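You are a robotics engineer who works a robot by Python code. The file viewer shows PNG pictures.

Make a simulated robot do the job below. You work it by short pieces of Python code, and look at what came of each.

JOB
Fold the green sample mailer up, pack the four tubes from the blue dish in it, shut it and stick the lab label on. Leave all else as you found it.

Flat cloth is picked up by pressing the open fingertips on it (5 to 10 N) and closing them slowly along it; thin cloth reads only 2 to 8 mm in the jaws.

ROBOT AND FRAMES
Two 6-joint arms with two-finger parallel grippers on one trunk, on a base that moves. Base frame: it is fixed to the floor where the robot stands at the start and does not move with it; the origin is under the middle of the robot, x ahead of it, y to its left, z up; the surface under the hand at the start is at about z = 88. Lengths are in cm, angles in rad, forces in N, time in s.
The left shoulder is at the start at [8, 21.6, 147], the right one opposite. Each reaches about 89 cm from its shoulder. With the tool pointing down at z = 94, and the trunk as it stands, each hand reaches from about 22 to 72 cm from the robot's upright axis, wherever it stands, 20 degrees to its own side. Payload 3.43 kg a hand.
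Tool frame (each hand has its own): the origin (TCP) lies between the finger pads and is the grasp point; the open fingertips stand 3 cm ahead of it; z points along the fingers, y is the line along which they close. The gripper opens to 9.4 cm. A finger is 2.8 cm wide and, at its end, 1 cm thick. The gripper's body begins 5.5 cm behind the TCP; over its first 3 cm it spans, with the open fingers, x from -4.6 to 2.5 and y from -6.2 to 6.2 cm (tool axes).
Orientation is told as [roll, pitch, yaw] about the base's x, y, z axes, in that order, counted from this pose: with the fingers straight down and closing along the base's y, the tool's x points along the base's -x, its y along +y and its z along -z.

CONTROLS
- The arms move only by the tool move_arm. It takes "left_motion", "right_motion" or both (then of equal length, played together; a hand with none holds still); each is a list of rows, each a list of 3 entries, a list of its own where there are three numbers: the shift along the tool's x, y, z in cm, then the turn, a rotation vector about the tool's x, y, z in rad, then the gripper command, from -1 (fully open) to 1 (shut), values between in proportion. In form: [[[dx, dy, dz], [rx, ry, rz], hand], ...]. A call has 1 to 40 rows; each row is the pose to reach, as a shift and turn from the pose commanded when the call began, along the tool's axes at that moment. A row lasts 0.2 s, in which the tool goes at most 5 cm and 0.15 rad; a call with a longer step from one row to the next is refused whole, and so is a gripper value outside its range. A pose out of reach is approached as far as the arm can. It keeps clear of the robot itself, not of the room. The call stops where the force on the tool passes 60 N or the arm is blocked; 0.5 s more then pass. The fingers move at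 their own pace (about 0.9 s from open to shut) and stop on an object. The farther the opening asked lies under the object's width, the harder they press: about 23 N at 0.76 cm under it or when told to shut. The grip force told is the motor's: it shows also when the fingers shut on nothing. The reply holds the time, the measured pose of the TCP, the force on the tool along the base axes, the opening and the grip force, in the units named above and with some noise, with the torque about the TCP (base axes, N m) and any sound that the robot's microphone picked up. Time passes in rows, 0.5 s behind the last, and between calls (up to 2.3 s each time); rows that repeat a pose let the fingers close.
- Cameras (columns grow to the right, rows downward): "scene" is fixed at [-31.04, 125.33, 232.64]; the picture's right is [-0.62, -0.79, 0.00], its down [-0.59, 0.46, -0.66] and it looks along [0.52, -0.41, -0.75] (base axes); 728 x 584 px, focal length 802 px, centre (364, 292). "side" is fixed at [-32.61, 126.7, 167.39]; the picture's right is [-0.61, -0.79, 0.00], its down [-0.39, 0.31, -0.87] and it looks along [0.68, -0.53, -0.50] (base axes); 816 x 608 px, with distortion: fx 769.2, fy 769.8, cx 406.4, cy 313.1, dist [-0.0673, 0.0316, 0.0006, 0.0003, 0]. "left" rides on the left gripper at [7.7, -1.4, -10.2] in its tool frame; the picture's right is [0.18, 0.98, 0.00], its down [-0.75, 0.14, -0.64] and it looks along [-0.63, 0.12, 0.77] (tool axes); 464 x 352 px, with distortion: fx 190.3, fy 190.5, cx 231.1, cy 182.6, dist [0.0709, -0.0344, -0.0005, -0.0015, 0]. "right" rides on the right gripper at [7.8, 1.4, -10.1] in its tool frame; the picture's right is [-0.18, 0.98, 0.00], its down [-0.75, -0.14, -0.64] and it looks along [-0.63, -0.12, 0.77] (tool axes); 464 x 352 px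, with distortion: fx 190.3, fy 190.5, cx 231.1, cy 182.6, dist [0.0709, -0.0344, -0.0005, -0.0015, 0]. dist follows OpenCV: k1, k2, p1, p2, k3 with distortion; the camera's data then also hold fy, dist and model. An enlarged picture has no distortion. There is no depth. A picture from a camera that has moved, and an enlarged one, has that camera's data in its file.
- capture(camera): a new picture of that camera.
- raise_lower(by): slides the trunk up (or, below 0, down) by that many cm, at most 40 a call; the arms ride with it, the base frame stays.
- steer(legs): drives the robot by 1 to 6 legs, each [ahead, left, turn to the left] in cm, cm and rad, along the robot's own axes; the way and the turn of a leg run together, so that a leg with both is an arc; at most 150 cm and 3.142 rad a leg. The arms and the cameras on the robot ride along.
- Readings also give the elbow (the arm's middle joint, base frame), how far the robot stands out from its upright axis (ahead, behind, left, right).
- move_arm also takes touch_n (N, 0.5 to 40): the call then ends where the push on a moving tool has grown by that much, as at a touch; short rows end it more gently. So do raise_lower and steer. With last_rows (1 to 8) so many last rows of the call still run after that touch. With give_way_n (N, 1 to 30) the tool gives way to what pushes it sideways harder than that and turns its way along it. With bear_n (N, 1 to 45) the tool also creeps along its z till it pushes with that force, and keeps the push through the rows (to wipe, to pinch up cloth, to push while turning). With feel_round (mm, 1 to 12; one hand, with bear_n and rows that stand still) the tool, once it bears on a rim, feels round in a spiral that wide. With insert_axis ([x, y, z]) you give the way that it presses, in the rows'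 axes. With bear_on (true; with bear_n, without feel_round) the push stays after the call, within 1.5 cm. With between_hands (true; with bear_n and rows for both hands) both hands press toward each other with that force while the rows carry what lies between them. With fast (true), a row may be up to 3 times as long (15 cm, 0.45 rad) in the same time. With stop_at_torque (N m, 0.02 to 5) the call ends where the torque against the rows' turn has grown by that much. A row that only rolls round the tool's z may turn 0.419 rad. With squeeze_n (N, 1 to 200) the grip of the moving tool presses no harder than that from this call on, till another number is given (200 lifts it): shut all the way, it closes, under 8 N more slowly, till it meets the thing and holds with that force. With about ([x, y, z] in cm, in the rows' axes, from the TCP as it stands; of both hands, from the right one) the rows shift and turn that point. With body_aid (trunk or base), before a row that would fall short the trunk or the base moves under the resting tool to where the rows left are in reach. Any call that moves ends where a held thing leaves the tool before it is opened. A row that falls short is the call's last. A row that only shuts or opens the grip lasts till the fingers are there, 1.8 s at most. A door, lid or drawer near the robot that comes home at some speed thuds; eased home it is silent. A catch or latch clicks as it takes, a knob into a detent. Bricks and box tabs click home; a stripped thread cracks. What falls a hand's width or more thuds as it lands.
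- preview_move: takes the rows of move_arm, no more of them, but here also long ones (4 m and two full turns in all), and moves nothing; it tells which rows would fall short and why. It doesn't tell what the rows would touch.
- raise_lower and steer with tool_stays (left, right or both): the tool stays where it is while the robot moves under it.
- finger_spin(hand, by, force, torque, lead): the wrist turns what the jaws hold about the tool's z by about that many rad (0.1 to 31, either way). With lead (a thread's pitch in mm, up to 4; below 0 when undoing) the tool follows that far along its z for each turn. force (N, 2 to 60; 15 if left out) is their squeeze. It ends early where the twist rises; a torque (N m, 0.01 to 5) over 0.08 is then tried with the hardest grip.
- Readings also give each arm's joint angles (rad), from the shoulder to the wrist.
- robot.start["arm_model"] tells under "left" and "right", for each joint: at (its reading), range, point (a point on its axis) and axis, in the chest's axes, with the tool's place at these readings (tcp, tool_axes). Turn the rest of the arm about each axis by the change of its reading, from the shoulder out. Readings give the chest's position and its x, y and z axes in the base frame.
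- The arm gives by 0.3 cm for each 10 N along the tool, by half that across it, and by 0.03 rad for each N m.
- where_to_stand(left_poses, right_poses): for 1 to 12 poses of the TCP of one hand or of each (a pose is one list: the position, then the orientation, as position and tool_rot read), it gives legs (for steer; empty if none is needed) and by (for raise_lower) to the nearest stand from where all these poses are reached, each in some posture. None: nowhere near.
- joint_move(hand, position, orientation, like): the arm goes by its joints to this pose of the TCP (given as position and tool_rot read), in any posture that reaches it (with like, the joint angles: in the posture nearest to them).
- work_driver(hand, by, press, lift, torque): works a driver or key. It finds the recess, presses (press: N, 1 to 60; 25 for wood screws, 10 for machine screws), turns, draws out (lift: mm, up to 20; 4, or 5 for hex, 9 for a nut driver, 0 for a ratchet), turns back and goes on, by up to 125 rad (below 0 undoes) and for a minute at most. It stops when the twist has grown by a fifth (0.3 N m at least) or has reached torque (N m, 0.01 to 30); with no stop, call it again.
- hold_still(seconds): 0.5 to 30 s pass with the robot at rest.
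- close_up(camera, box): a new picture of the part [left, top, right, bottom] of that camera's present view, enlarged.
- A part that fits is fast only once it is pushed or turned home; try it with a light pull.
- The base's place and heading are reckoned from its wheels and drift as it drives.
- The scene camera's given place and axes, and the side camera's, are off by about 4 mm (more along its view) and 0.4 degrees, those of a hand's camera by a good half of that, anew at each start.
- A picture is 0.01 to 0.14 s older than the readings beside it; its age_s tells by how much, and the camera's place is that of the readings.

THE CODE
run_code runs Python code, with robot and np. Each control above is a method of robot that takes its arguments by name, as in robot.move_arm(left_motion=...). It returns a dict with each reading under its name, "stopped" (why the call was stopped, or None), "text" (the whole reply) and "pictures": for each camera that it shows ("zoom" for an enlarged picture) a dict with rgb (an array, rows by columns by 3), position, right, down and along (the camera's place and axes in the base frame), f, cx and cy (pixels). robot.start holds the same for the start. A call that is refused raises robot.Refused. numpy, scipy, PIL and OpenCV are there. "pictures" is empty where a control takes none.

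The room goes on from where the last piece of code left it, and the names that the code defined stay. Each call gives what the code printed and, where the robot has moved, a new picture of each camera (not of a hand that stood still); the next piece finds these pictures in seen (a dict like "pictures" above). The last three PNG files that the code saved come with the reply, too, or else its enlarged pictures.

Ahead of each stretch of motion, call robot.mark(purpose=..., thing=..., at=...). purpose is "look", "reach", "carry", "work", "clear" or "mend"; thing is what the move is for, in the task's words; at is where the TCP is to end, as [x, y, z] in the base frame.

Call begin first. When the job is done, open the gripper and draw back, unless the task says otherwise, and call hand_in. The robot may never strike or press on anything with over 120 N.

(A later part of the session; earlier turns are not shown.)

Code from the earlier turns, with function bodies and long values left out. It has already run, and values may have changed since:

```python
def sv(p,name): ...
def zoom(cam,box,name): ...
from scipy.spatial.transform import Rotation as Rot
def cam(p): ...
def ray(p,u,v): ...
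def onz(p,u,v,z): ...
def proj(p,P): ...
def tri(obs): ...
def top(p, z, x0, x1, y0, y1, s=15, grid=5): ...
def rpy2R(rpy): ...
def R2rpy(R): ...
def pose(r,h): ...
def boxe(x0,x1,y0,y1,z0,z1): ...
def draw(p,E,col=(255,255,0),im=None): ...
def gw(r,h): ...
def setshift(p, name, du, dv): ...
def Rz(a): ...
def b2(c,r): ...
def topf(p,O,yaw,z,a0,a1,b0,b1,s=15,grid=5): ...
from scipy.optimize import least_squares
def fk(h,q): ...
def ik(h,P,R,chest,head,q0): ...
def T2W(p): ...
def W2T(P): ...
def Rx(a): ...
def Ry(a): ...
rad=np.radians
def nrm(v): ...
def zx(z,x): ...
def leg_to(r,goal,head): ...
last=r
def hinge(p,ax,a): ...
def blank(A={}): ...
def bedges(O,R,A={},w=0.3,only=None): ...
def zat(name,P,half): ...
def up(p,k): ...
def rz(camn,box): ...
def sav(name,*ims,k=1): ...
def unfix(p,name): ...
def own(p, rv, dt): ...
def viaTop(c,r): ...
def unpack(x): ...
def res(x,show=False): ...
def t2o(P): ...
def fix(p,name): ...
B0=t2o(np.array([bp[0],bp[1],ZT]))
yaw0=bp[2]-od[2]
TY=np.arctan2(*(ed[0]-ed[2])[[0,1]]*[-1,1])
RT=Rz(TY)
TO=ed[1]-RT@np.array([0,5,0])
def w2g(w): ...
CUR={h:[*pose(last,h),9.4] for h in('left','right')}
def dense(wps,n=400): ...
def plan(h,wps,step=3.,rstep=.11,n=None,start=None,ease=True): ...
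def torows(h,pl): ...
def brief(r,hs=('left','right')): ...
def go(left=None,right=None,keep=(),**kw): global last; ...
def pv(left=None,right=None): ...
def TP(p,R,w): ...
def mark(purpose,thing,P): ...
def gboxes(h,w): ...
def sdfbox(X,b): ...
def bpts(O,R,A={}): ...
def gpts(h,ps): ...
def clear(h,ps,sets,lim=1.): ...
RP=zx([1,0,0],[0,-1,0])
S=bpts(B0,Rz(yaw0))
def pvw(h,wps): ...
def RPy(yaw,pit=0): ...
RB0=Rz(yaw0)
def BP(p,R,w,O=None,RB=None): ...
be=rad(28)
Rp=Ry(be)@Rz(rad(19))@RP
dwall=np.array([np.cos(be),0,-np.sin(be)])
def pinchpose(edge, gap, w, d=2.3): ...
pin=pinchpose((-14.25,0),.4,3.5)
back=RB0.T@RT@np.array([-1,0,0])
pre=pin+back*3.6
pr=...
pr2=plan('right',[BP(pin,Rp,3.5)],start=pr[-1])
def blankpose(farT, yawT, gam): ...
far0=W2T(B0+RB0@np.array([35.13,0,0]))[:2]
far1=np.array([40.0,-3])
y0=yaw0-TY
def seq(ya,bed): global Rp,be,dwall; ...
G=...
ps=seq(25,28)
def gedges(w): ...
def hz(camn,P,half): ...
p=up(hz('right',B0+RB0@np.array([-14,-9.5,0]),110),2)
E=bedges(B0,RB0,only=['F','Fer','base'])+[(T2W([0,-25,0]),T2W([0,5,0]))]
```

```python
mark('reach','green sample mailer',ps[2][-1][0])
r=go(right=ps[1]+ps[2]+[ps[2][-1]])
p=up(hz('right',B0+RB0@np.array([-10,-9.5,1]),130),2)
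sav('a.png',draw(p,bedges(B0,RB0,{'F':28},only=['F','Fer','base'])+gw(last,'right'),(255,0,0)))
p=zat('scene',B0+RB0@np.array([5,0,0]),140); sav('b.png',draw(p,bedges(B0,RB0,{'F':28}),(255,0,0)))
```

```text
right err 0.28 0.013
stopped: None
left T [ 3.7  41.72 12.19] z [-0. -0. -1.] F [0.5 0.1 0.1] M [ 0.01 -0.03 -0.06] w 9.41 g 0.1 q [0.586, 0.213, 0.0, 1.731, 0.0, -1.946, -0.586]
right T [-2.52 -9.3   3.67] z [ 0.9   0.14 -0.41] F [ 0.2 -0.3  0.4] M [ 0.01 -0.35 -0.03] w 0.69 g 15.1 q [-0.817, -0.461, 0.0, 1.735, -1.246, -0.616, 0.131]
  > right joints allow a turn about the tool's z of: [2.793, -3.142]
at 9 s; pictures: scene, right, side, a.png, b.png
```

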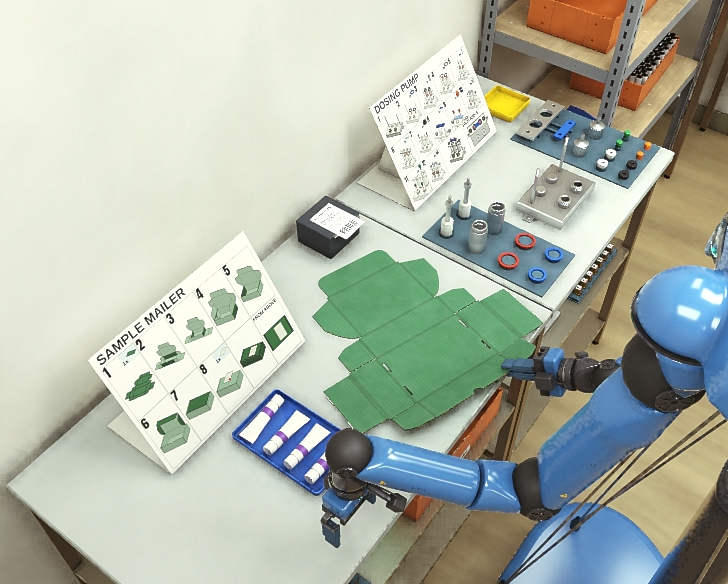

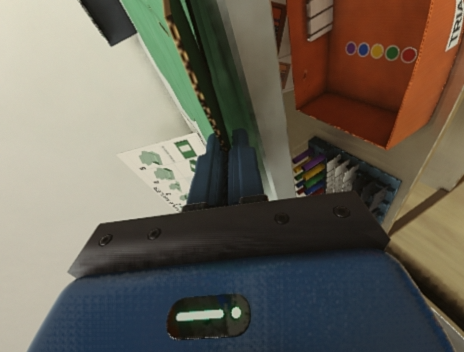

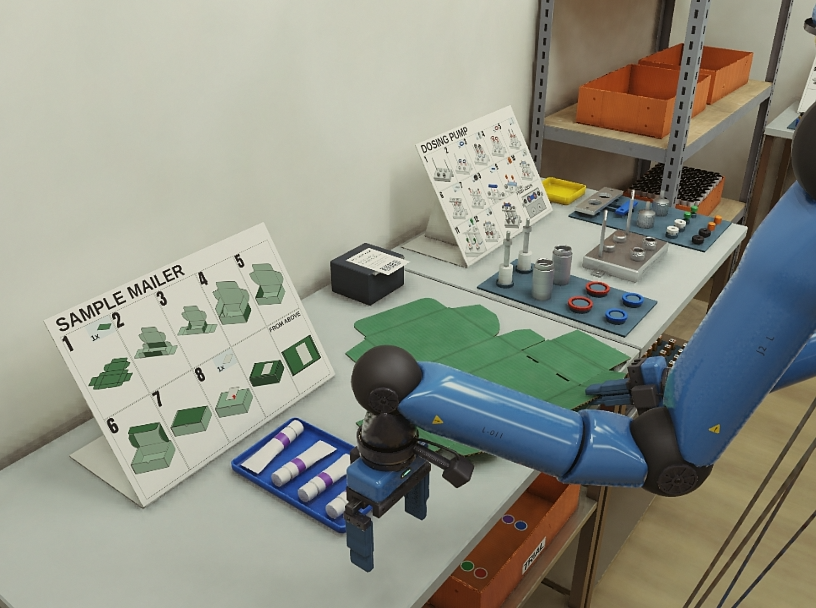

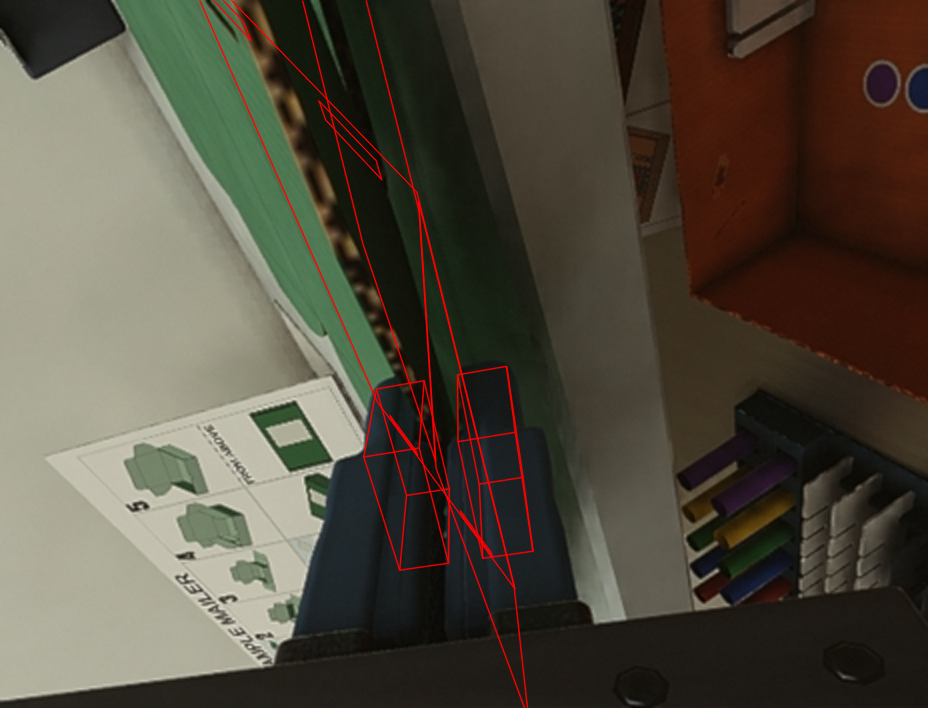

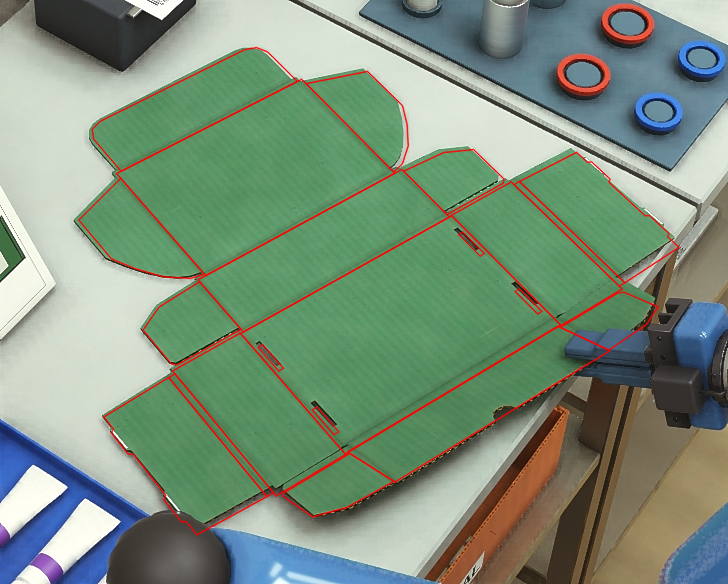

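```python
edge=(-7.45-6.8*np.cos(be),6.8*np.sin(be)+.1); held=pinchpose(edge,0,.3,2.2)
def carry(t,g):
    O,R=blankpose(far0+(far1-far0)*t,y0*(1-t),rad(g)); H=hinge([-7.45,0,.15],[0,1,0],-rad(g))
    return (O+R@(H[:3,:3]@held+H[:3,3]),R@H[:3,:3]@Rp,0),O,R
p4=plan('right',[carry(.12,8)[0],carry(.55,16)[0],carry(1,21)[0]],step=1.6,rstep=.05,n=18)
_,O1,R1=carry(1,21)
RF=zx([.27,-.84,-.47],[-.95,-.3,0])
def forkpose(tipT,R,w):  # tipT: middle of the lower pad's tip edge
    return TP(np.array(tipT)-R@np.array([0,w/2,3]),R,w)
pl=plan('left',[TP([15,30,14],zx([.15,-.5,-.85],[-1,-.15,0]),7),forkpose([26,17,2.0],RF,6)],n=18)
pv(left=pl,right=p4)
def envpts():
    X=[]
    for a in np.arange(15,38.1,1):
        for b in np.arange(23.7,38.5,1): X.append([a,b,2.8 if 25<b<37.5 and 16<a<37 else 1.7])
    for b in np.arange(9.8,52,1):
        for t in np.linspace(0,1,25): X.append([41.4+14.7*t,b,26*t])
    for a,b,hh in[(34.5,-38.5,12.5),(34.5,-47,12.5),(25,-39,8.7),(25,-47,8.7)]:
        for z in np.arange(0,hh,.8):
            for an in np.arange(0,6.28,1): X.append([a+2*np.cos(an),b+2*np.sin(an),z])
    return np.array(X)@RT.T+TO
ENV=envpts(); S=bpts(O1,R1,{'F':7}); S['env']=ENV
for p in pl[8:]: print(W2T(p[0]).round(1),clear('left',p,S,2.5))
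```

```text
18 rows: left hand would fall short: row 17, 18 (row 17: the arm is stretched; short by 0.5 cm and 0.017 rad; the last pose is in reach with the trunk moved by -15.0 cm; with body_aid the robot looks for a place from which the rows are in reach)
[15.9 29.  13.9] []
[17.3 27.5 13.6] []
[18.7 26.  12.9] []
[19.9 24.6 12.1] []
[21.2 23.3 11.1] []
[22.3 22.  10. ] []
[23.4 20.7  8.8] []
[24.5 19.5  7.5] ['Il/cam:1.3', 'env/finP:2.5', 'table:2.5']
[25.3 18.6  6.5] ['Dl/tipM:2.4', 'Il/cam:0.3', 'env/body:2.0', 'table:1.5']
[25.6 18.2  6.1] ['Dl/tipM:1.8', 'Il/cam:-0.2', 'env/body:1.4', 'table:1.1']
at 9 s; pictures: scene, side
```

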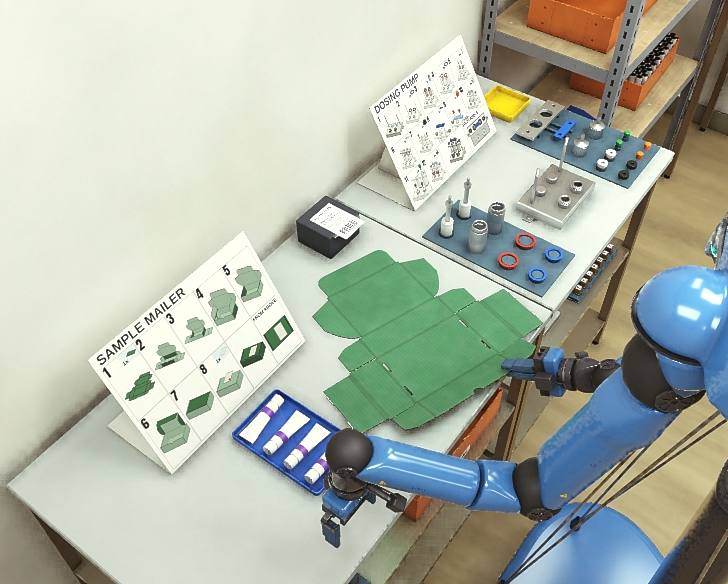

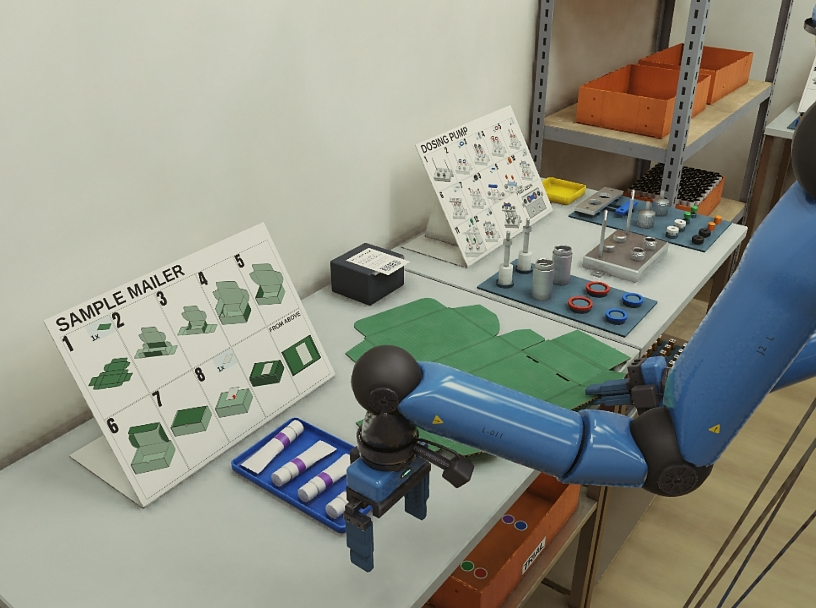

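```python
chest=np.array(last['chest position']); HD=last['robot x, y, heading'][2]
def shd(h,ps):
    P,R,w=ps; Wp=P-R[:,2]*20.5; sh=chest+Rz(HD)@np.array([7.97,21.55 if h=='left' else -21.58,0]); return np.linalg.norm(Wp-sh)
print([round(shd('left',p),1) for p in pl[-4:]])
def forkR(diag,pit,roll): return Rz(rad(diag))@Rx(rad(pit))@Ry(rad(roll))@zx([0,-1,0],[-1,0,0])
print(forkR(20,30,15).round(2))
for gam in(17,21):
  _,O1,R1=carry(1,gam); S=bpts(O1,R1,{'F':28-gam}); S['env']=ENV
  for diag,pit,roll,a in[(20,30,15,25),(25,30,20,25.5),(30,30,20,26),(25,25,20,25.5),(30,25,25,26),(35,28,20,26.5)]:
    R=forkR(diag,pit,roll); dz=np.array([R[0,2],R[1,2],0]); dz/=abs(dz[1])
    tip=np.array([a,9.8,1.9]); p1=forkpose(tip,R,7); p0=forkpose(tip-dz*5,R,7)
    print(gam,diag,pit,roll,a,round(shd('left',p1),1),round(shd('left',p0),1),clear('left',p1,S,1.6),clear('left',p0,S,1.6))
```

```text
[np.float64(65.8), np.float64(67.6), np.float64(69.0), np.float64(69.7)]
[[-0.86 -0.41  0.3 ]
 [-0.45  0.37 -0.81]
 [ 0.22 -0.84 -0.5 ]]
17 20 30 15 25 67.2 66.7 ['Dl/finP:1.2', 'table:0.8'] ['table:0.8']
17 25 30 20 25.5 66.6 65.7 ['Kel/body:1.3', 'Dl/finP:1.0', 'table:0.7'] ['table:0.7']
17 30 30 20 26 65.8 64.4 ['Kel/body:0.9', 'Dl/finP:0.8', 'table:0.7'] ['table:0.7']
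17 25 25 20 25.5 67.5 66.7 ['Kel/body:1.6', 'Dl/finP:1.3', 'table:0.6'] ['table:0.6']
17 30 25 25 26 66.8 65.6 ['Kel/body:1.1', 'Dl/finP:1.0', 'table:0.6'] ['table:0.6']
17 35 28 20 26.5 65.3 63.5 ['Kel/body:0.6', 'Dl/finP:0.7', 'table:0.7'] ['Il/flange:1.1', 'table:0.7']
21 20 30 15 25 67.2 66.7 ['Kel/body:1.5', 'table:0.8'] ['table:0.8']
21 25 30 20 25.5 66.6 65.7 ['Kel/body:1.3', 'table:0.7'] ['table:0.7']
21 30 30 20 26 65.8 64.4 ['Kel/body:1.0', 'table:0.7'] ['Il/flange:0.8', 'table:0.7']
21 25 25 20 25.5 67.5 66.7 ['table:0.6'] ['table:0.6']
21 30 25 25 26 66.8 65.6 ['Kel/body:1.4', 'Il/wrist:1.3', 'table:0.6'] ['Il/flange:1.3', 'table:0.6']
21 35 28 20 26.5 65.3 63.5 ['Kel/body:0.7', 'Il/wrist:1.6', 'table:0.7'] ['Il/flange:-0.1', 'table:0.7']
at 9 s; pictures: none, as the robot has not moved
```

```python
p4=plan('right',[carry(.12,7)[0],carry(.6,15)[0],carry(1,19)[0]],n=18)
_,O1,R1=carry(1,19); S=bpts(O1,R1,{'F':9}); S['env']=ENV
RF=forkR(22,28,18); dz=np.array([RF[0,2],RF[1,2],0]); dz/=abs(dz[1])
tipF=np.array([25.3,9.8,1.9]); pF0=forkpose(tipF-dz*6.5+[0,0,1.0],RF,7)
pl=plan('left',[TP([15,30,14],zx([.15,-.5,-.85],[-1,-.15,0.1]),8),pF0],n=18)
pv(left=pl,right=p4)
for p in pl[10:]: print(W2T(p[0]).round(1),clear('left',p,S,2.))
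mark('carry','green sample mailer',p4[-1][0])
r=go(left=pl,right=p4,keep=('right',))
p=zat('scene',O1+R1@np.array([9,0,0]),140); sav('a.png',draw(p,bedges(O1,R1,{'F':9}),(255,0,0)))
p=zat('side',O1+R1@np.array([9,0,0]),170); sav('b.png',draw(p,bedges(O1,R1,{'F':9}),(255,0,0)))
p=up(fix(r['pictures']['left'],'left'),2); sav('c.png',draw(p,bedges(O1,R1,{'F':9},only=['Dl','Kel','L','T'])+gw(last,'left'),(255,0,0)))
```

```text
18 rows: every row is in reach
[18.2 25.9 13. ] []
[19.1 24.5 12.3] []
[20.1 23.1 11.5] []
[20.9 21.8 10.5] []
[21.7 20.4  9.5] []
[22.5 19.1  8.5] []
[23.  18.2  7.6] []
[23.3 17.7  7.2] ['table:1.7']
left err 0.2 0.008
right err 0.35 0.003
stopped: None
left T [23.34 17.88  7.33] z [ 0.33 -0.82 -0.47] F [ 0.2 -0.2 -0.3] M [ 0.04 -0.02 -0.01] w 7.03 g 0.0 q [0.332, 0.536, 0.0, 0.731, 1.119, -1.377, 0.075]
right T [ -6.46 -13.46  17.45] z [ 0.8   0.42 -0.43] F [ 0.2 -0.5 -0.1] M [-0.06  0.05  0.  ] w 0.67 g 13.3 q [-0.229, -0.754, 0.0, 2.316, 0.525, -0.503, -1.936]
  > left joints allow a turn about the tool's z of: [2.967, -2.793]
  > right joints allow a turn about the tool's z of: [4.887, -1.047]
Traceback (most recent call last):
  File "code26", line 12, in <module>
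    p=up(fix(r['pictures']['left'],'left'),2); sav('c.png',draw(p,bedges(O1,R1,{'F':9},only=['Dl','Kel','L','T'])+gw(last,'left'),(255,0,0)))
             ~~~~~~~~~~~~~^^^^^^^^
KeyError: 'left'
at 14 s; pictures: scene, right, left, side, a.png, b.png
```

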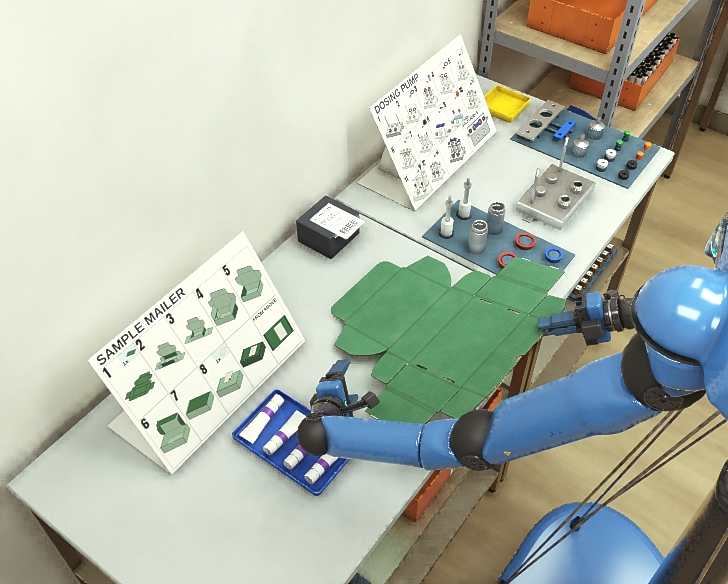

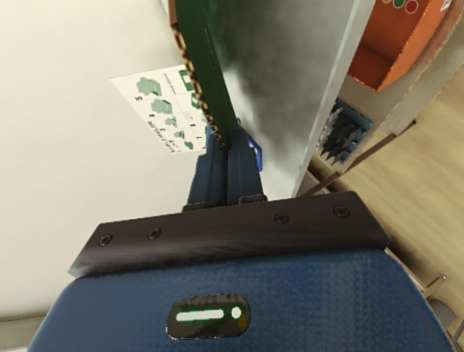

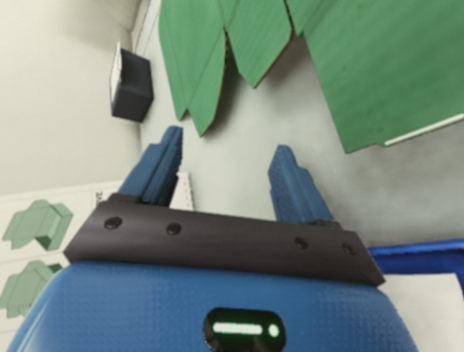

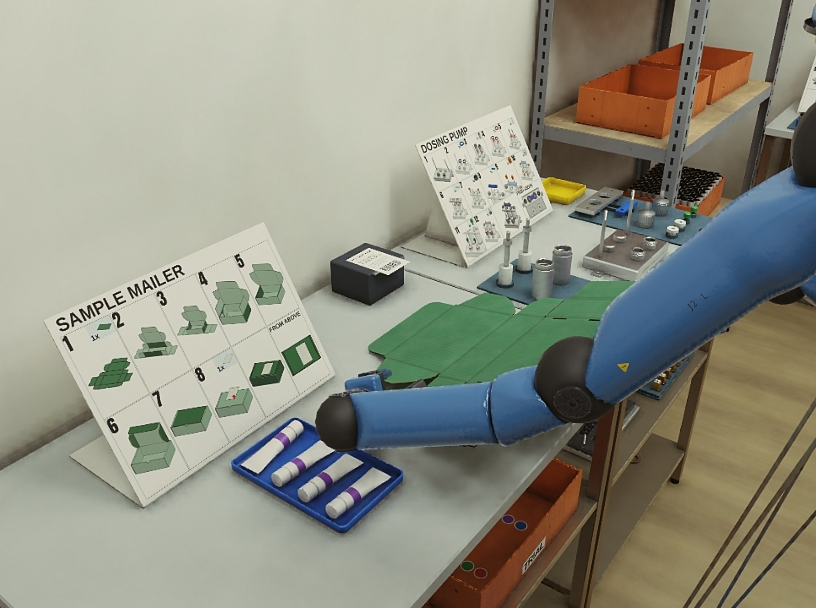

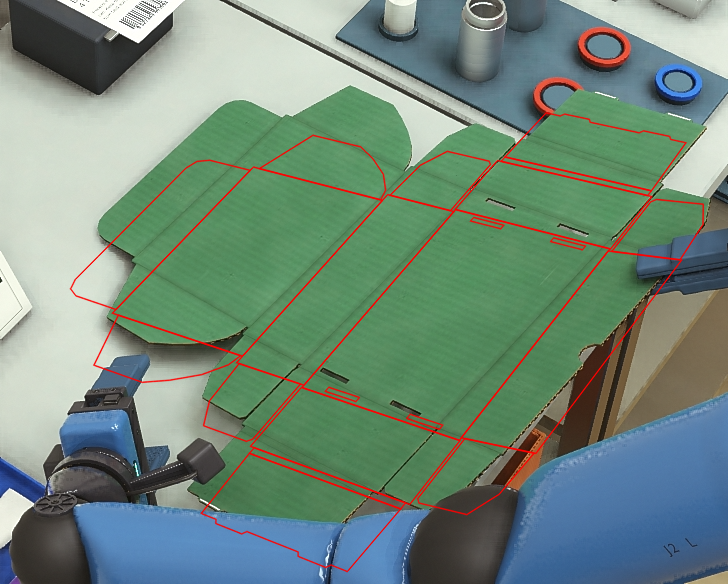

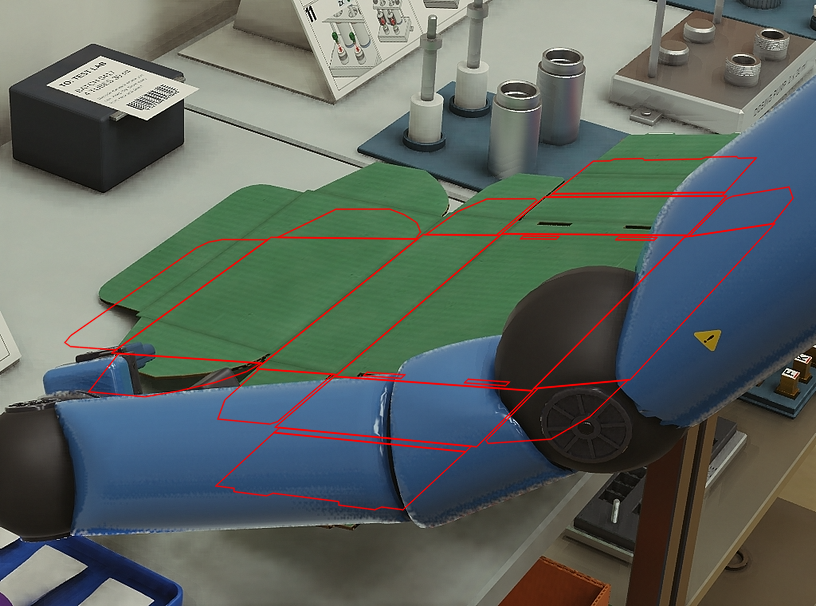

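```python
def bpoint(O,R,A,k,u,v,w=.3):
    T=blank(A)[k][0]; return O+R@(T@np.array([u,v,w,1]))[:3]
def fitb(obs,O,R,A,free,mode='6',pri=None,show=True):
    # free: list of angle names or tuples of names that share one angle
    free=[f if isinstance(f,tuple) else (f,) for f in free]; n={'6':6,'3':3,'0':0}[mode]
    def un(x):
        A2=dict(A)
        for f,a in zip(free,x[n:]):
            for k in f: A2[k]=a
        if mode=='6': return O+x[:3],Rot.from_rotvec(x[3:6]).as_matrix()@R,A2
        if mode=='3': return O+np.r_[x[:2],0],Rz(x[2])@R,A2
        return O,R,A2
    def f(x):
        O2,R2,A2=un(x); o=[]; B=blank(A2)
        for ob in obs:
            p,k,pt,uv=ob; X=O2+R2@(B[k][0]@np.array([pt[0],pt[1],pt[2] if len(pt)>2 else .3,1]))[:3]
            o+=list((proj(p,X)-uv)*np.linalg.norm(X-p['position'])/p['f'])
        o+=[(a-A.get(fk_[0],0))*(pri or .003) for fk_,a in zip(free,x[n:])]
        return np.array(o)
    s=least_squares(f,np.r_[np.zeros(n),[A.get(k[0],0) for k in free]],loss='soft_l1',f_scale=.15); O2,R2,A2=un(s.x)
    if show: print('res',np.linalg.norm(s.fun[:2*len(obs)].reshape(-1,2),axis=1).round(2)); print('O',W2T(O2).round(2),'rpy',Rot.from_matrix(RT.T@R2).as_euler('xyz',degrees=True).round(1),{k:round(float(v),1) for k,v in A2.items()})
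    return O2,R2,A2
def cap(n): return fix(robot.capture(camera=n)['pictures'][n],n)
pa=zat('scene',O1+R1@np.array([9,0,0]),140); pb=zat('side',O1+R1@np.array([9,0,0]),170); pc=cap('left')
obs=[(pa,'Dl',(26.06,16.3),(107,317)),(pa,'Dr',(26.06,-16.3),(351,86)),(pa,'L',(28.8,-10.5),(288,115)),(pa,'Ir',(6.85,-25.9),(581,90)),(pa,'Ir',(-6.85,-25.9),(707,125)),(pa,'Il',(6.85,25.9),(189,490)),
(pa,'base',(5.4,-10.98),(487,200)),(pa,'base',(2.4,-10.98),(515,208)),(pa,'base',(-2.4,-10.98),(559,226)),(pa,'base',(-5.4,-10.98),(588,234)),(pa,'base',(5.4,10.98),(322,371)),(pa,'base',(2.4,10.98),(349,380)),(pa,'base',(-2.4,10.98),(392,403)),(pa,'base',(-5.4,10.98),(419,414)),(pa,'F',(-13.3,0),(580,351)),
(pb,'Dr',(26.06,-16.3),(386,163)),(pb,'L',(28.8,-10.5),(308,190)),(pb,'base',(5.4,-10.98),(538,224)),(pb,'base',(2.4,-10.98),(571,224)),(pb,'base',(-2.4,-10.98),(625,227)),(pb,'Ir',(6.85,-25.9),(625,135)),
(pc,'Dl',(26.06,16.3),(201,136)),(pc,'Kel',(12.52,18.28),(250,89)),(pc,'Il',(6.85,25.9),(346,152))]
O2,R2,A2=fitb(obs,O1,R1,{'F':9},['F','K','L',('Ol','Or')])
sav('a.png',draw(pa,bedges(O2,R2,A2),(255,0,0))); sav('c.png',draw(up(pc,2),bedges(O2,R2,A2,only=['Dl','Kel','L','T','Il'])+gw(last,'left'),(255,0,0)))
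print('far corners',W2T(bpoint(O2,R2,A2,'T',35.1,8.2,0)),W2T(bpoint(O2,R2,A2,'T',35.1,-8.2,0)))
P,R=pose(last,'right'); print('tool in blank',(R2.T@(P+R[:,2]*3-O2)).round(2),(R2.T@R).round(2))
sav('b.png',up(hz('right',P+R[:,2]*2,60),2))
```

```text
res [0.26 0.12 0.05 0.17 0.08 0.12 0.15 0.07 0.18 0.02 0.09 0.17 0.1  0.06
 0.23 0.93 0.15 0.05 0.11 0.07 0.32 0.3  0.17 0.3 ]
O [ 8.19 -5.43  9.87] rpy [-7.7 21.4 -9. ] {'F': 3.1, 'K': 13.3, 'L': -8.4, 'Ol': 0.1, 'Or': 0.1}
far corners [42.40044693 -2.17670832 -0.72552073] [ 40.64666078 -18.35208826   1.33392533]
tool in blank [-12.58  -8.77   0.67] [[ 0.55 -0.11  0.83]
 [-0.83  0.06  0.56]
 [-0.11 -0.99 -0.06]]
at 14 s; pictures: a.png, c.png, b.png
```

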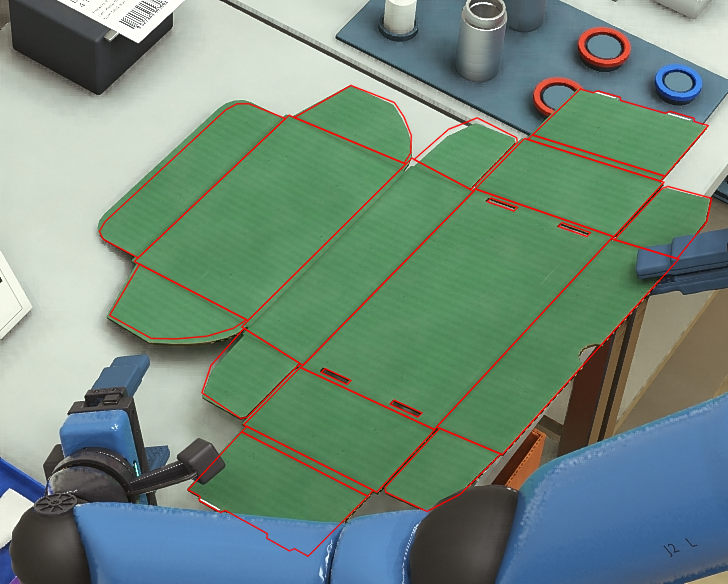

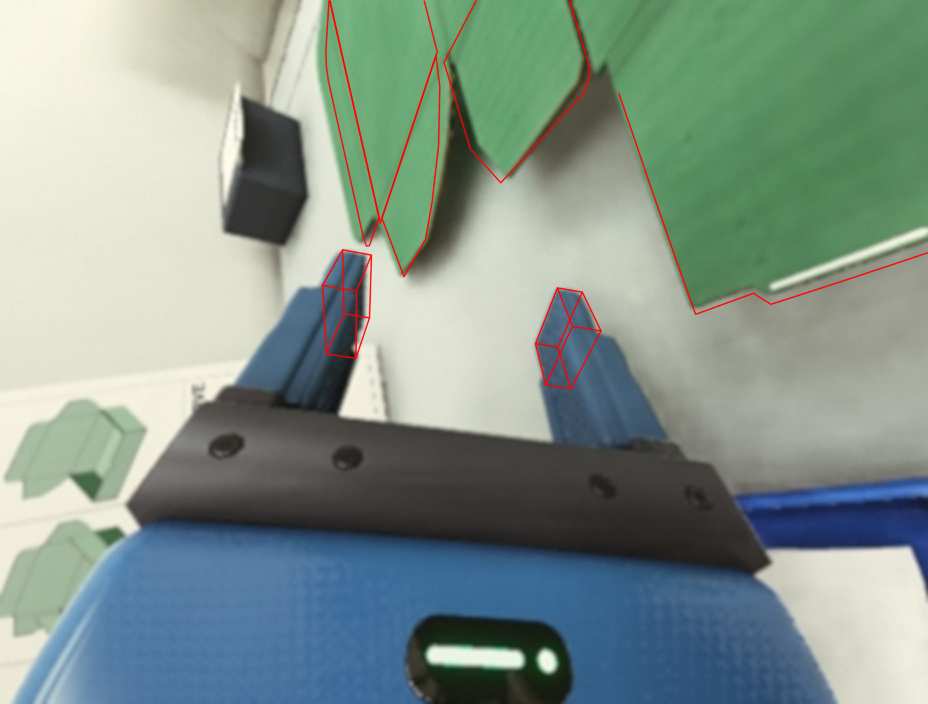

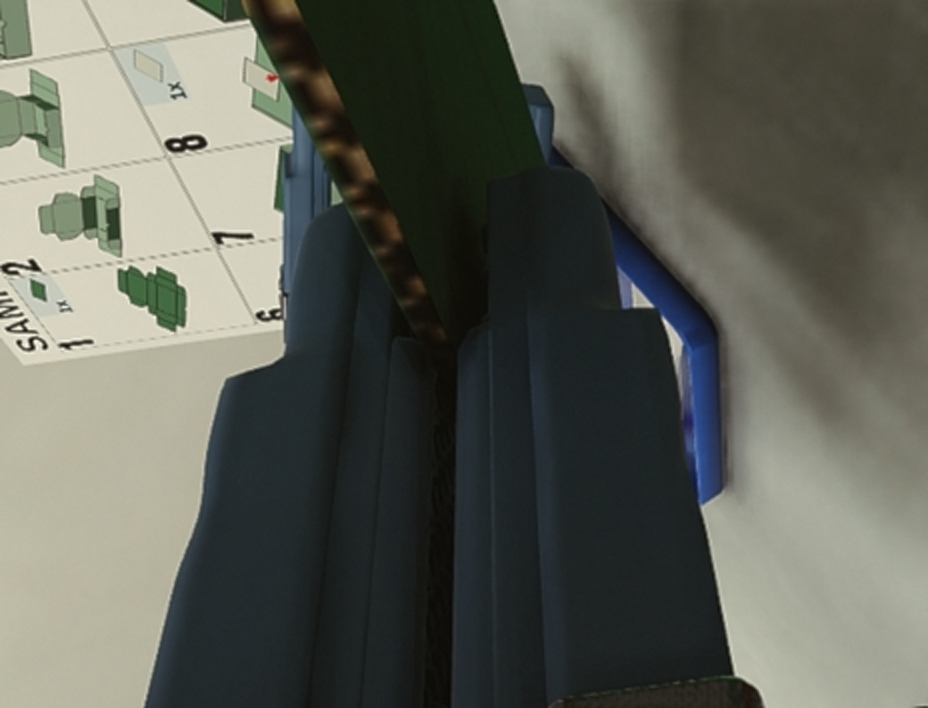

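```python
pl1=up(fix(rz('left',[150,0,370,166]),'left'),2)
ps1=zat('scene',bpoint(O2,R2,A2,'L',22,8),70)
sav('a.png',draw(pl1,bedges(O2,R2,A2,only=['Dl','Kel','L','T','Il','K']),(255,0,0))); sav('b.png',draw(ps1,bedges(O2,R2,A2),(255,0,0)))
for k,u,v in[('Dl',20.64,16.3),('Dl',26.06,16.3),('Kel',12.5,18.3),('Il',6.85,25.9)]: print(k,W2T(bpoint(O2,R2,A2,k,u,v,0)).round(1))
```

```text
Dl [29.5  7.8  2.4]
Dl [34.7  7.1  0.8]
Kel [22.  10.9  4.1]
Il [17.3 19.1  4.1]
at 14 s; pictures: a.png, b.png
```

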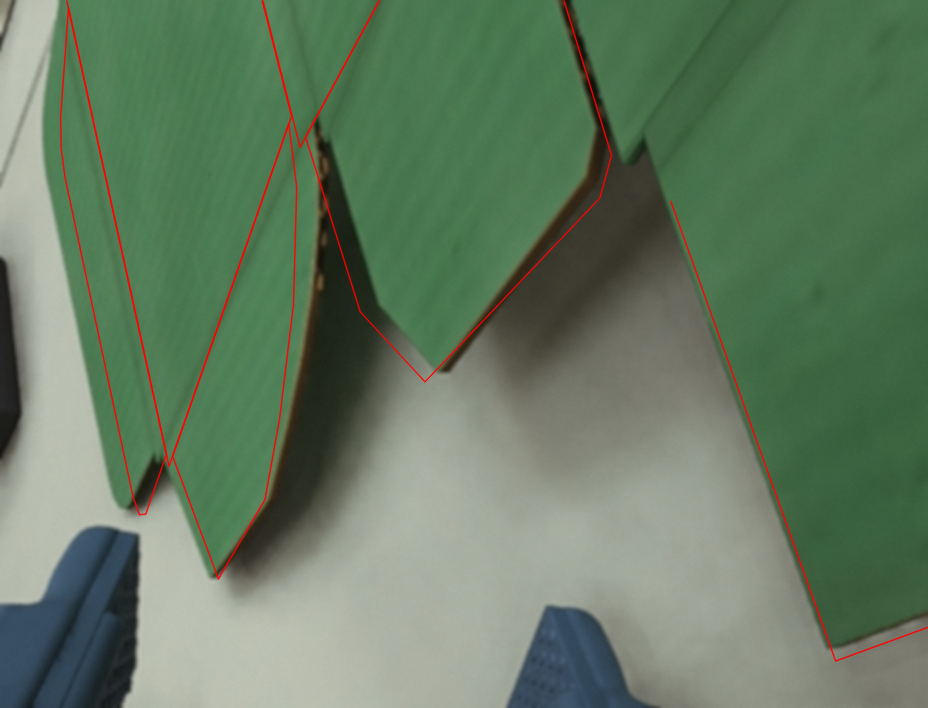

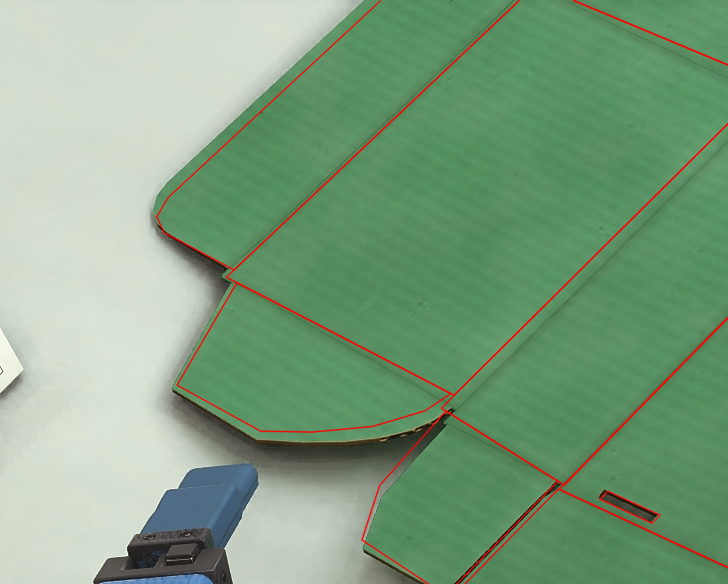

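```python
obs2=obs[:15]+obs[16:21]+[(pl1,'Dl',(26.06,16.3),(214,575)),(pl1,'Dl',(20.64,16.3),(271,497)),(pl1,'Kel',(12.52,18.28),(440,369)),(pl1,'Kel',(13.8,15.8),(378,304)),(pl1,'Kel',(8.15,18.28),(586,175)),(pl1,'Il',(6.85,25.9),(829,648)),(pl1,'Ol',(7.5,18.6),(623,162)),(pl1,'L',(28.8,10.5),(157,456)),
(ps1,'Dl',(26.06,16.3),(173,388)),(ps1,'Dl',(20.64,16.3),(259,440)),(ps1,'L',(28.8,10.5),(223,274)),(ps1,'Kel',(12.52,18.28),(363,546)),(ps1,'K',(14.36,11.32),(444,419)),(ps1,'base',(5.4,10.98),(602,496))]
O2,R2,A2=fitb(obs2,O1,R1,{'F':9},['F','K','L',('Ol','Or')])
print('far corners',W2T(bpoint(O2,R2,A2,'T',35.1,8.2,0)),W2T(bpoint(O2,R2,A2,'T',35.1,-8.2,0)))
Pr,Rr,_=CUR['right']; gp=Pr+Rr[:,2]*1.3
def moved(Q,dt): return (gp+dt+Q@(Pr-gp),Q@Rr,0),gp+dt+Q@(O2-gp),Q@R2
fr=bpoint(O2,R2,A2,'T',35.1,-4,0); ax=nrm(fr-gp)
Q=Rz(rad(3))@Rot.from_rotvec(ax*rad(12)).as_matrix(); rp,O3,R3=moved(Q,RT@np.array([-1.5,0.3,.5]))
print(Rot.from_matrix(RT.T@R3).as_euler('xyz',degrees=True))
for k,u,v in[('T',35.1,8.2),('T',35.1,-8.2),('Dl',18.5,15.2),('Dl',20.64,16.3),('Dl',26.06,16.3),('Kel',12.5,18.3),('Il',6.85,25.9),('Dr',26,-16.3)]: print(k,W2T(bpoint(O3,R3,A2,k,u,v,0)).round(1))
S=bpts(O3,R3,A2); S['env']=ENV
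print('now',clear('left',CUR['left'],S,2.5)); pv(right=plan('right',[rp]))
for diag,pit,roll,tip,w in[(22,28,18,(26,6.5,2.2),7),(15,25,20,(26,6.5,2.2),8),(18,22,22,(26.5,6,2.5),8.5),(22,22,25,(27,6,2.5),8.5)]:
    R=forkR(diag,pit,roll); p1=forkpose(tip,R,w); print(round(shd('left',p1),1),clear('left',p1,S,2))
```

```text
res [0.19 0.12 0.06 0.17 0.13 0.23 0.17 0.09 0.19 0.1  0.15 0.1  0.15 0.12
 0.36 0.06 0.09 0.03 0.07 0.3  0.24 0.12 0.27 0.22 0.27 0.26 0.17 0.5
 0.15 0.2  0.05 0.04 0.01 0.13]
O [ 8.08 -5.29 10.15] rpy [-7.2 21.1 -8.7] {'F': 3.0, 'K': 6.0, 'L': 2.1, 'Ol': 0.3, 'Or': 0.3}
far corners [ 4.24680323e+01 -1.85843679e+00  2.43111995e-02] [ 40.73611847 -18.0544104    1.9350476 ]
[ 4.9902665  22.54872669 -4.95457176]
T [41.1  0.9  2.9]
T [ 39.2 -15.3   1.6]
Dl [25.9  9.4  7.6]
Dl [28.1 10.3  7.2]
Dl [33.4  9.8  5.8]
Kel [20.6 13.1  9.5]
Il [16.1 21.1 11.8]
Dr [ 29.4 -22.5   3.2]
now ['Il/cam:0.3', 'env/body:2.3', 'table:1.7']
4 rows: every row is in reach
67.4 ['L/tipM:1.4', 'Kel/body:0.6', 'Dl/tipM:1.3', 'Il/wrist:0.2', 'table:1.0']
69.8 ['Kel/body:1.8', 'table:0.9']
69.8 ['Kel/body:1.8', 'Il/wrist:1.7', 'table:1.2']
69.3 ['Kel/body:1.7', 'Il/wrist:1.0', 'table:1.1']
at 14 s; pictures: scene, side
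```

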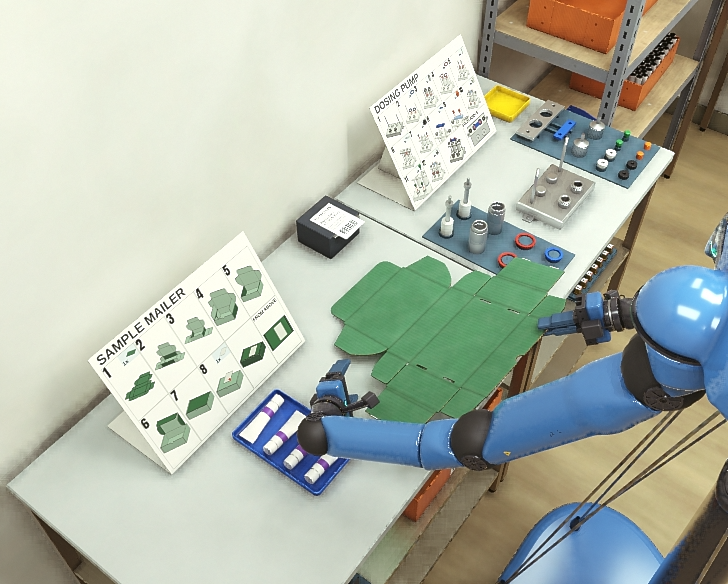

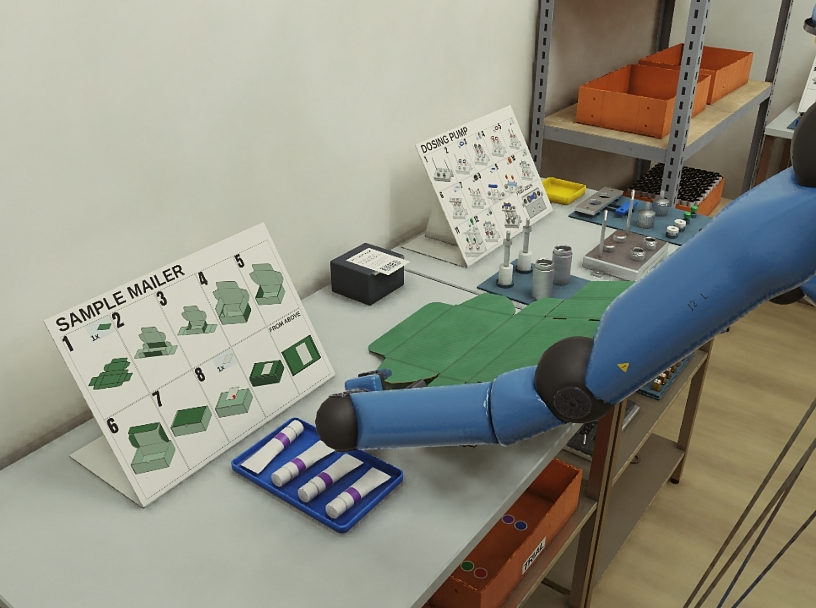

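```python
fl=bpoint(O2,R2,A2,'T',35.1,6,0); ax=nrm(fl-gp)
Q1=Rot.from_rotvec(ax*rad(8.5)).as_matrix(); Q=Rz(rad(3))@Q1
rp1,_,_=moved(Q1,RT@np.array([-.8,0,.3])); rp,O3,R3=moved(Q,RT@np.array([-3,0.3,.3]))
print(Rot.from_matrix(RT.T@R3).as_euler('xyz',degrees=True))
for k,u,v in[('T',35.1,8.2),('T',35.1,-8.2),('Dl',18.5,15.2),('Dl',20.64,16.3),('Dl',26.06,16.3),('Kel',12.5,18.3),('Il',6.85,25.9)]: print(k,W2T(bpoint(O3,R3,A2,k,u,v,0)).round(1))
S=bpts(O3,R3,A2); S['env']=ENV
print('now',clear('left',CUR['left'],S,2.5)); pr=plan('right',[rp1,rp],step=1.2,rstep=.05)
t=robot.preview_move(right_motion=torows('right',pr))['text']; print(t)
if t.startswith('every'):
    mark('carry','green sample mailer',rp[0]); r=go(right=pr,keep=('right',))
    pl1=up(fix(rz('left',[130,0,390,197]),'left'),2); ps1=zat('scene',O3+R3@np.array([9,0,0]),140)
    sav('a.png',draw(pl1,bedges(O3,R3,A2,only=['Dl','Kel','L','T','Il','K']),(255,0,0))); sav('b.png',draw(ps1,bedges(O3,R3,A2),(255,0,0)))
```

```text
[ 1.03085405 23.73425477 -5.3233049 ]
T [38.9  0.9  0.6]
T [ 37.3 -15.4   0.3]
Dl [23.7  9.4  5.2]
Dl [25.9 10.3  4.7]
Dl [31.1  9.8  3.2]
Kel [18.3 13.1  7. ]
Il [13.7 21.1  8.9]
now ['env/body:2.3', 'table:1.7']
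every row is in reach
right err 0.23 0.006
stopped: None
left T [23.36 17.9   7.37] z [ 0.33 -0.82 -0.47] F [-0.4  0.2  0.8] M [-0.03  0.02  0.01] w 7.03 g 0.1 q [0.332, 0.536, 0.0, 0.731, 1.119, -1.377, 0.077]
right T [ -9.57 -13.33  17.84] z [ 0.78  0.48 -0.39] F [-1.2 -0.1 -1.1] M [-0.03  0.02  0.04] w 0.67 g 13.1 q [-0.157, -0.841, 0.0, 2.325, 0.862, -0.501, -2.161]
  > right joints allow a turn about the tool's z of: [5.061, -0.873]
at 16 s; pictures: scene, right, side, a.png, b.png
```

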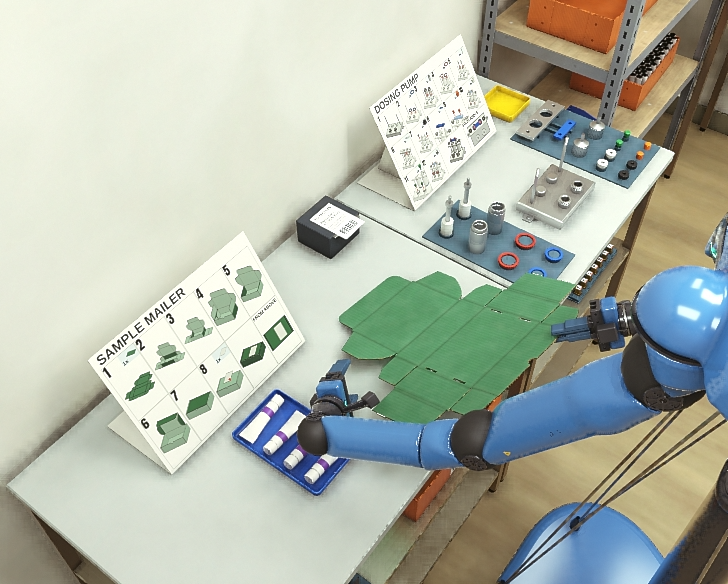

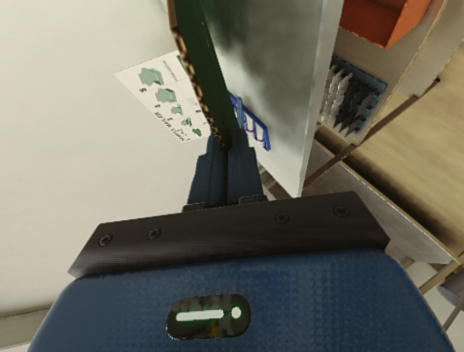

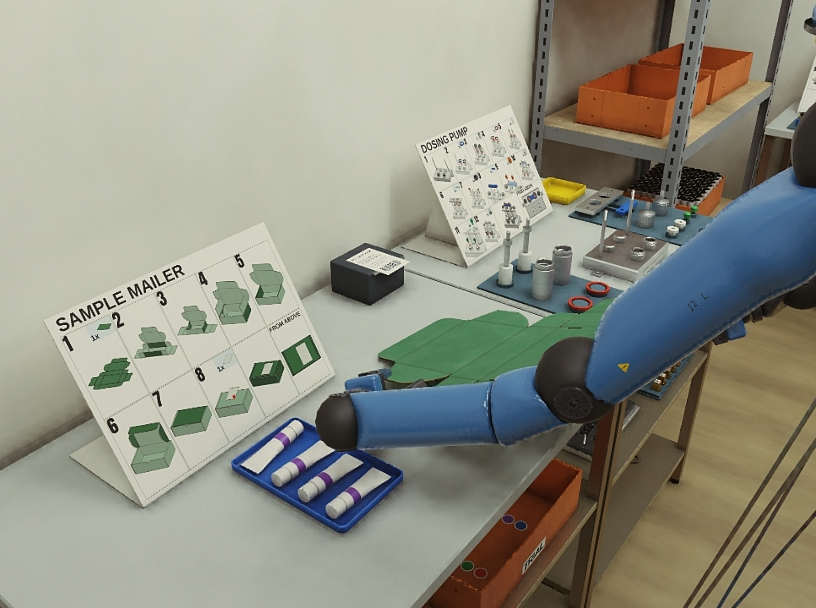

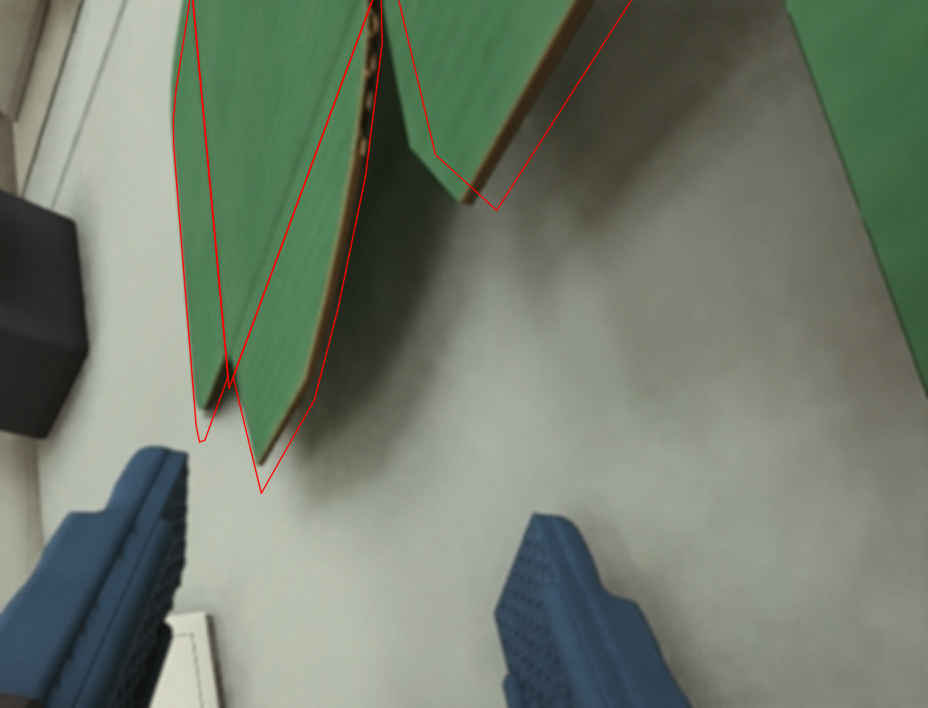

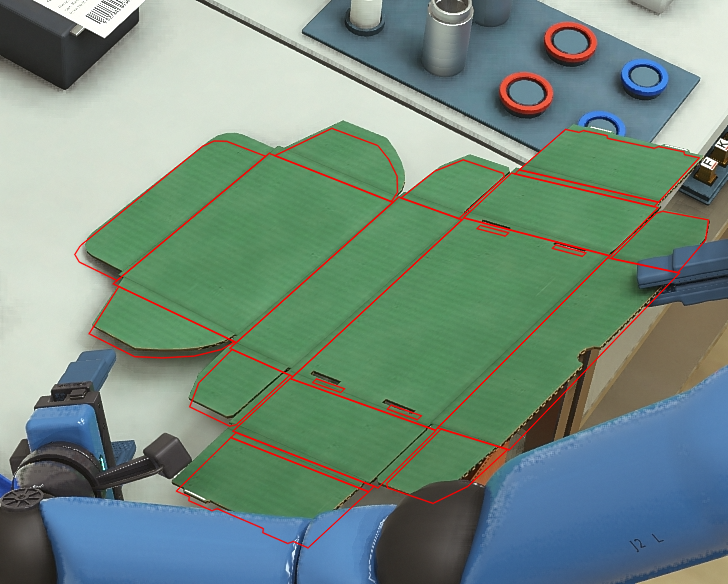

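```python
obs3=[(pl1,'Dl',(26.06,16.3),(259,462)),(pl1,'Dl',(20.64,16.3),(304,378)),(pl1,'Kel',(12.52,18.28),(461,201)),(pl1,'Kel',(13.8,15.8),(410,147)),(pl1,'L',(28.8,10.5),(226,358)),
(ps1,'Dl',(26.06,16.3),(94,326)),(ps1,'Dl',(20.64,16.3),(138,347)),(ps1,'Dr',(26.06,-16.3),(343,121)),(ps1,'L',(28.8,-10.5),(276,147)),(ps1,'Ir',(6.85,-25.9),(576,125)),(ps1,'Il',(6.85,25.9),(172,481)),(ps1,'Kel',(12.52,18.28),(190,398)),
(ps1,'base',(5.4,-10.98),(481,222)),(ps1,'base',(2.4,-10.98),(509,228)),(ps1,'base',(-2.4,-10.98),(554,244)),(ps1,'base',(-5.4,-10.98),(585,251)),(ps1,'base',(5.4,10.98),(312,373)),(ps1,'base',(2.4,10.98),(340,382)),(ps1,'base',(-2.4,10.98),(384,401)),(ps1,'base',(-5.4,10.98),(413,411)),(ps1,'F',(-13.3,0),(579,355))]
O3,R3,A3=fitb(obs3,O3,R3,A2,['F','K','L'],pri=.05)
for k,u,v in[('T',35.1,8.2),('T',35.1,-8.2),('Dl',18.5,15.2),('Dl',20.64,16.3),('Dl',26.06,16.3),('Kel',12.5,18.3),('Il',6.85,25.9)]: print(k,W2T(bpoint(O3,R3,A3,k,u,v,0)).round(1))
S=bpts(O3,R3,A3); S['env']=ENV
for diag,pit,roll,tip,w in[(22,28,18,(24.8,5.5,1.6),7),(15,27,18,(24.5,5.5,1.6),7.5),(12,25,18,(24,5.5,1.6),7.5),(15,25,20,(25,5.,1.6),7.5),(15,27,18,(24.3,4.,1.5),8)]:
    R=forkR(diag,pit,roll); p1=forkpose(tip,R,w); print(round(shd('left',p1),1),clear('left',p1,S,2),(R3.T@(T2W(tip)-O3)).round(1))
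```

```text
res [0.28 0.09 0.17 0.11 0.38 0.22 0.1  0.06 0.34 0.1  0.06 0.13 0.22 0.21
 0.28 0.12 0.07 0.11 0.08 0.09 0.38]
O [ 5.05 -4.42 11.33] rpy [ 0.  24.2 -7.5] {'F': 1.5, 'K': 6.1, 'L': 1.5, 'Ol': 0.3, 'Or': 0.3}
T [39.1 -0.6  0.2]
T [ 37.  -16.9   0.2]
Dl [24.2  8.4  4.9]
Dl [26.4  9.2  4.3]
Dl [31.6  8.5  2.8]
Kel [18.9 12.2  6.7]
Il [14.6 20.4  8.6]
66.8 ['Kel/body:0.3', 'Dl/finP:1.6', 'table:0.4'] [20.7 12.4 -1.4]
68.5 ['Kel/body:1.1', 'Dl/finP:1.8', 'table:0.4'] [20.4 12.4 -1.5]
69.3 ['Kel/body:1.1', 'table:0.4'] [20.  12.3 -1.7]
69.3 ['Kel/body:1.4', 'Dl/finP:1.5', 'table:0.3'] [20.9 11.9 -1.3]
68.2 ['Kel/body:0.4', 'Dl/finP:1.4', 'table:0.3'] [20.4 10.9 -1.6]
at 16 s; pictures: none, as the robot has not moved
```

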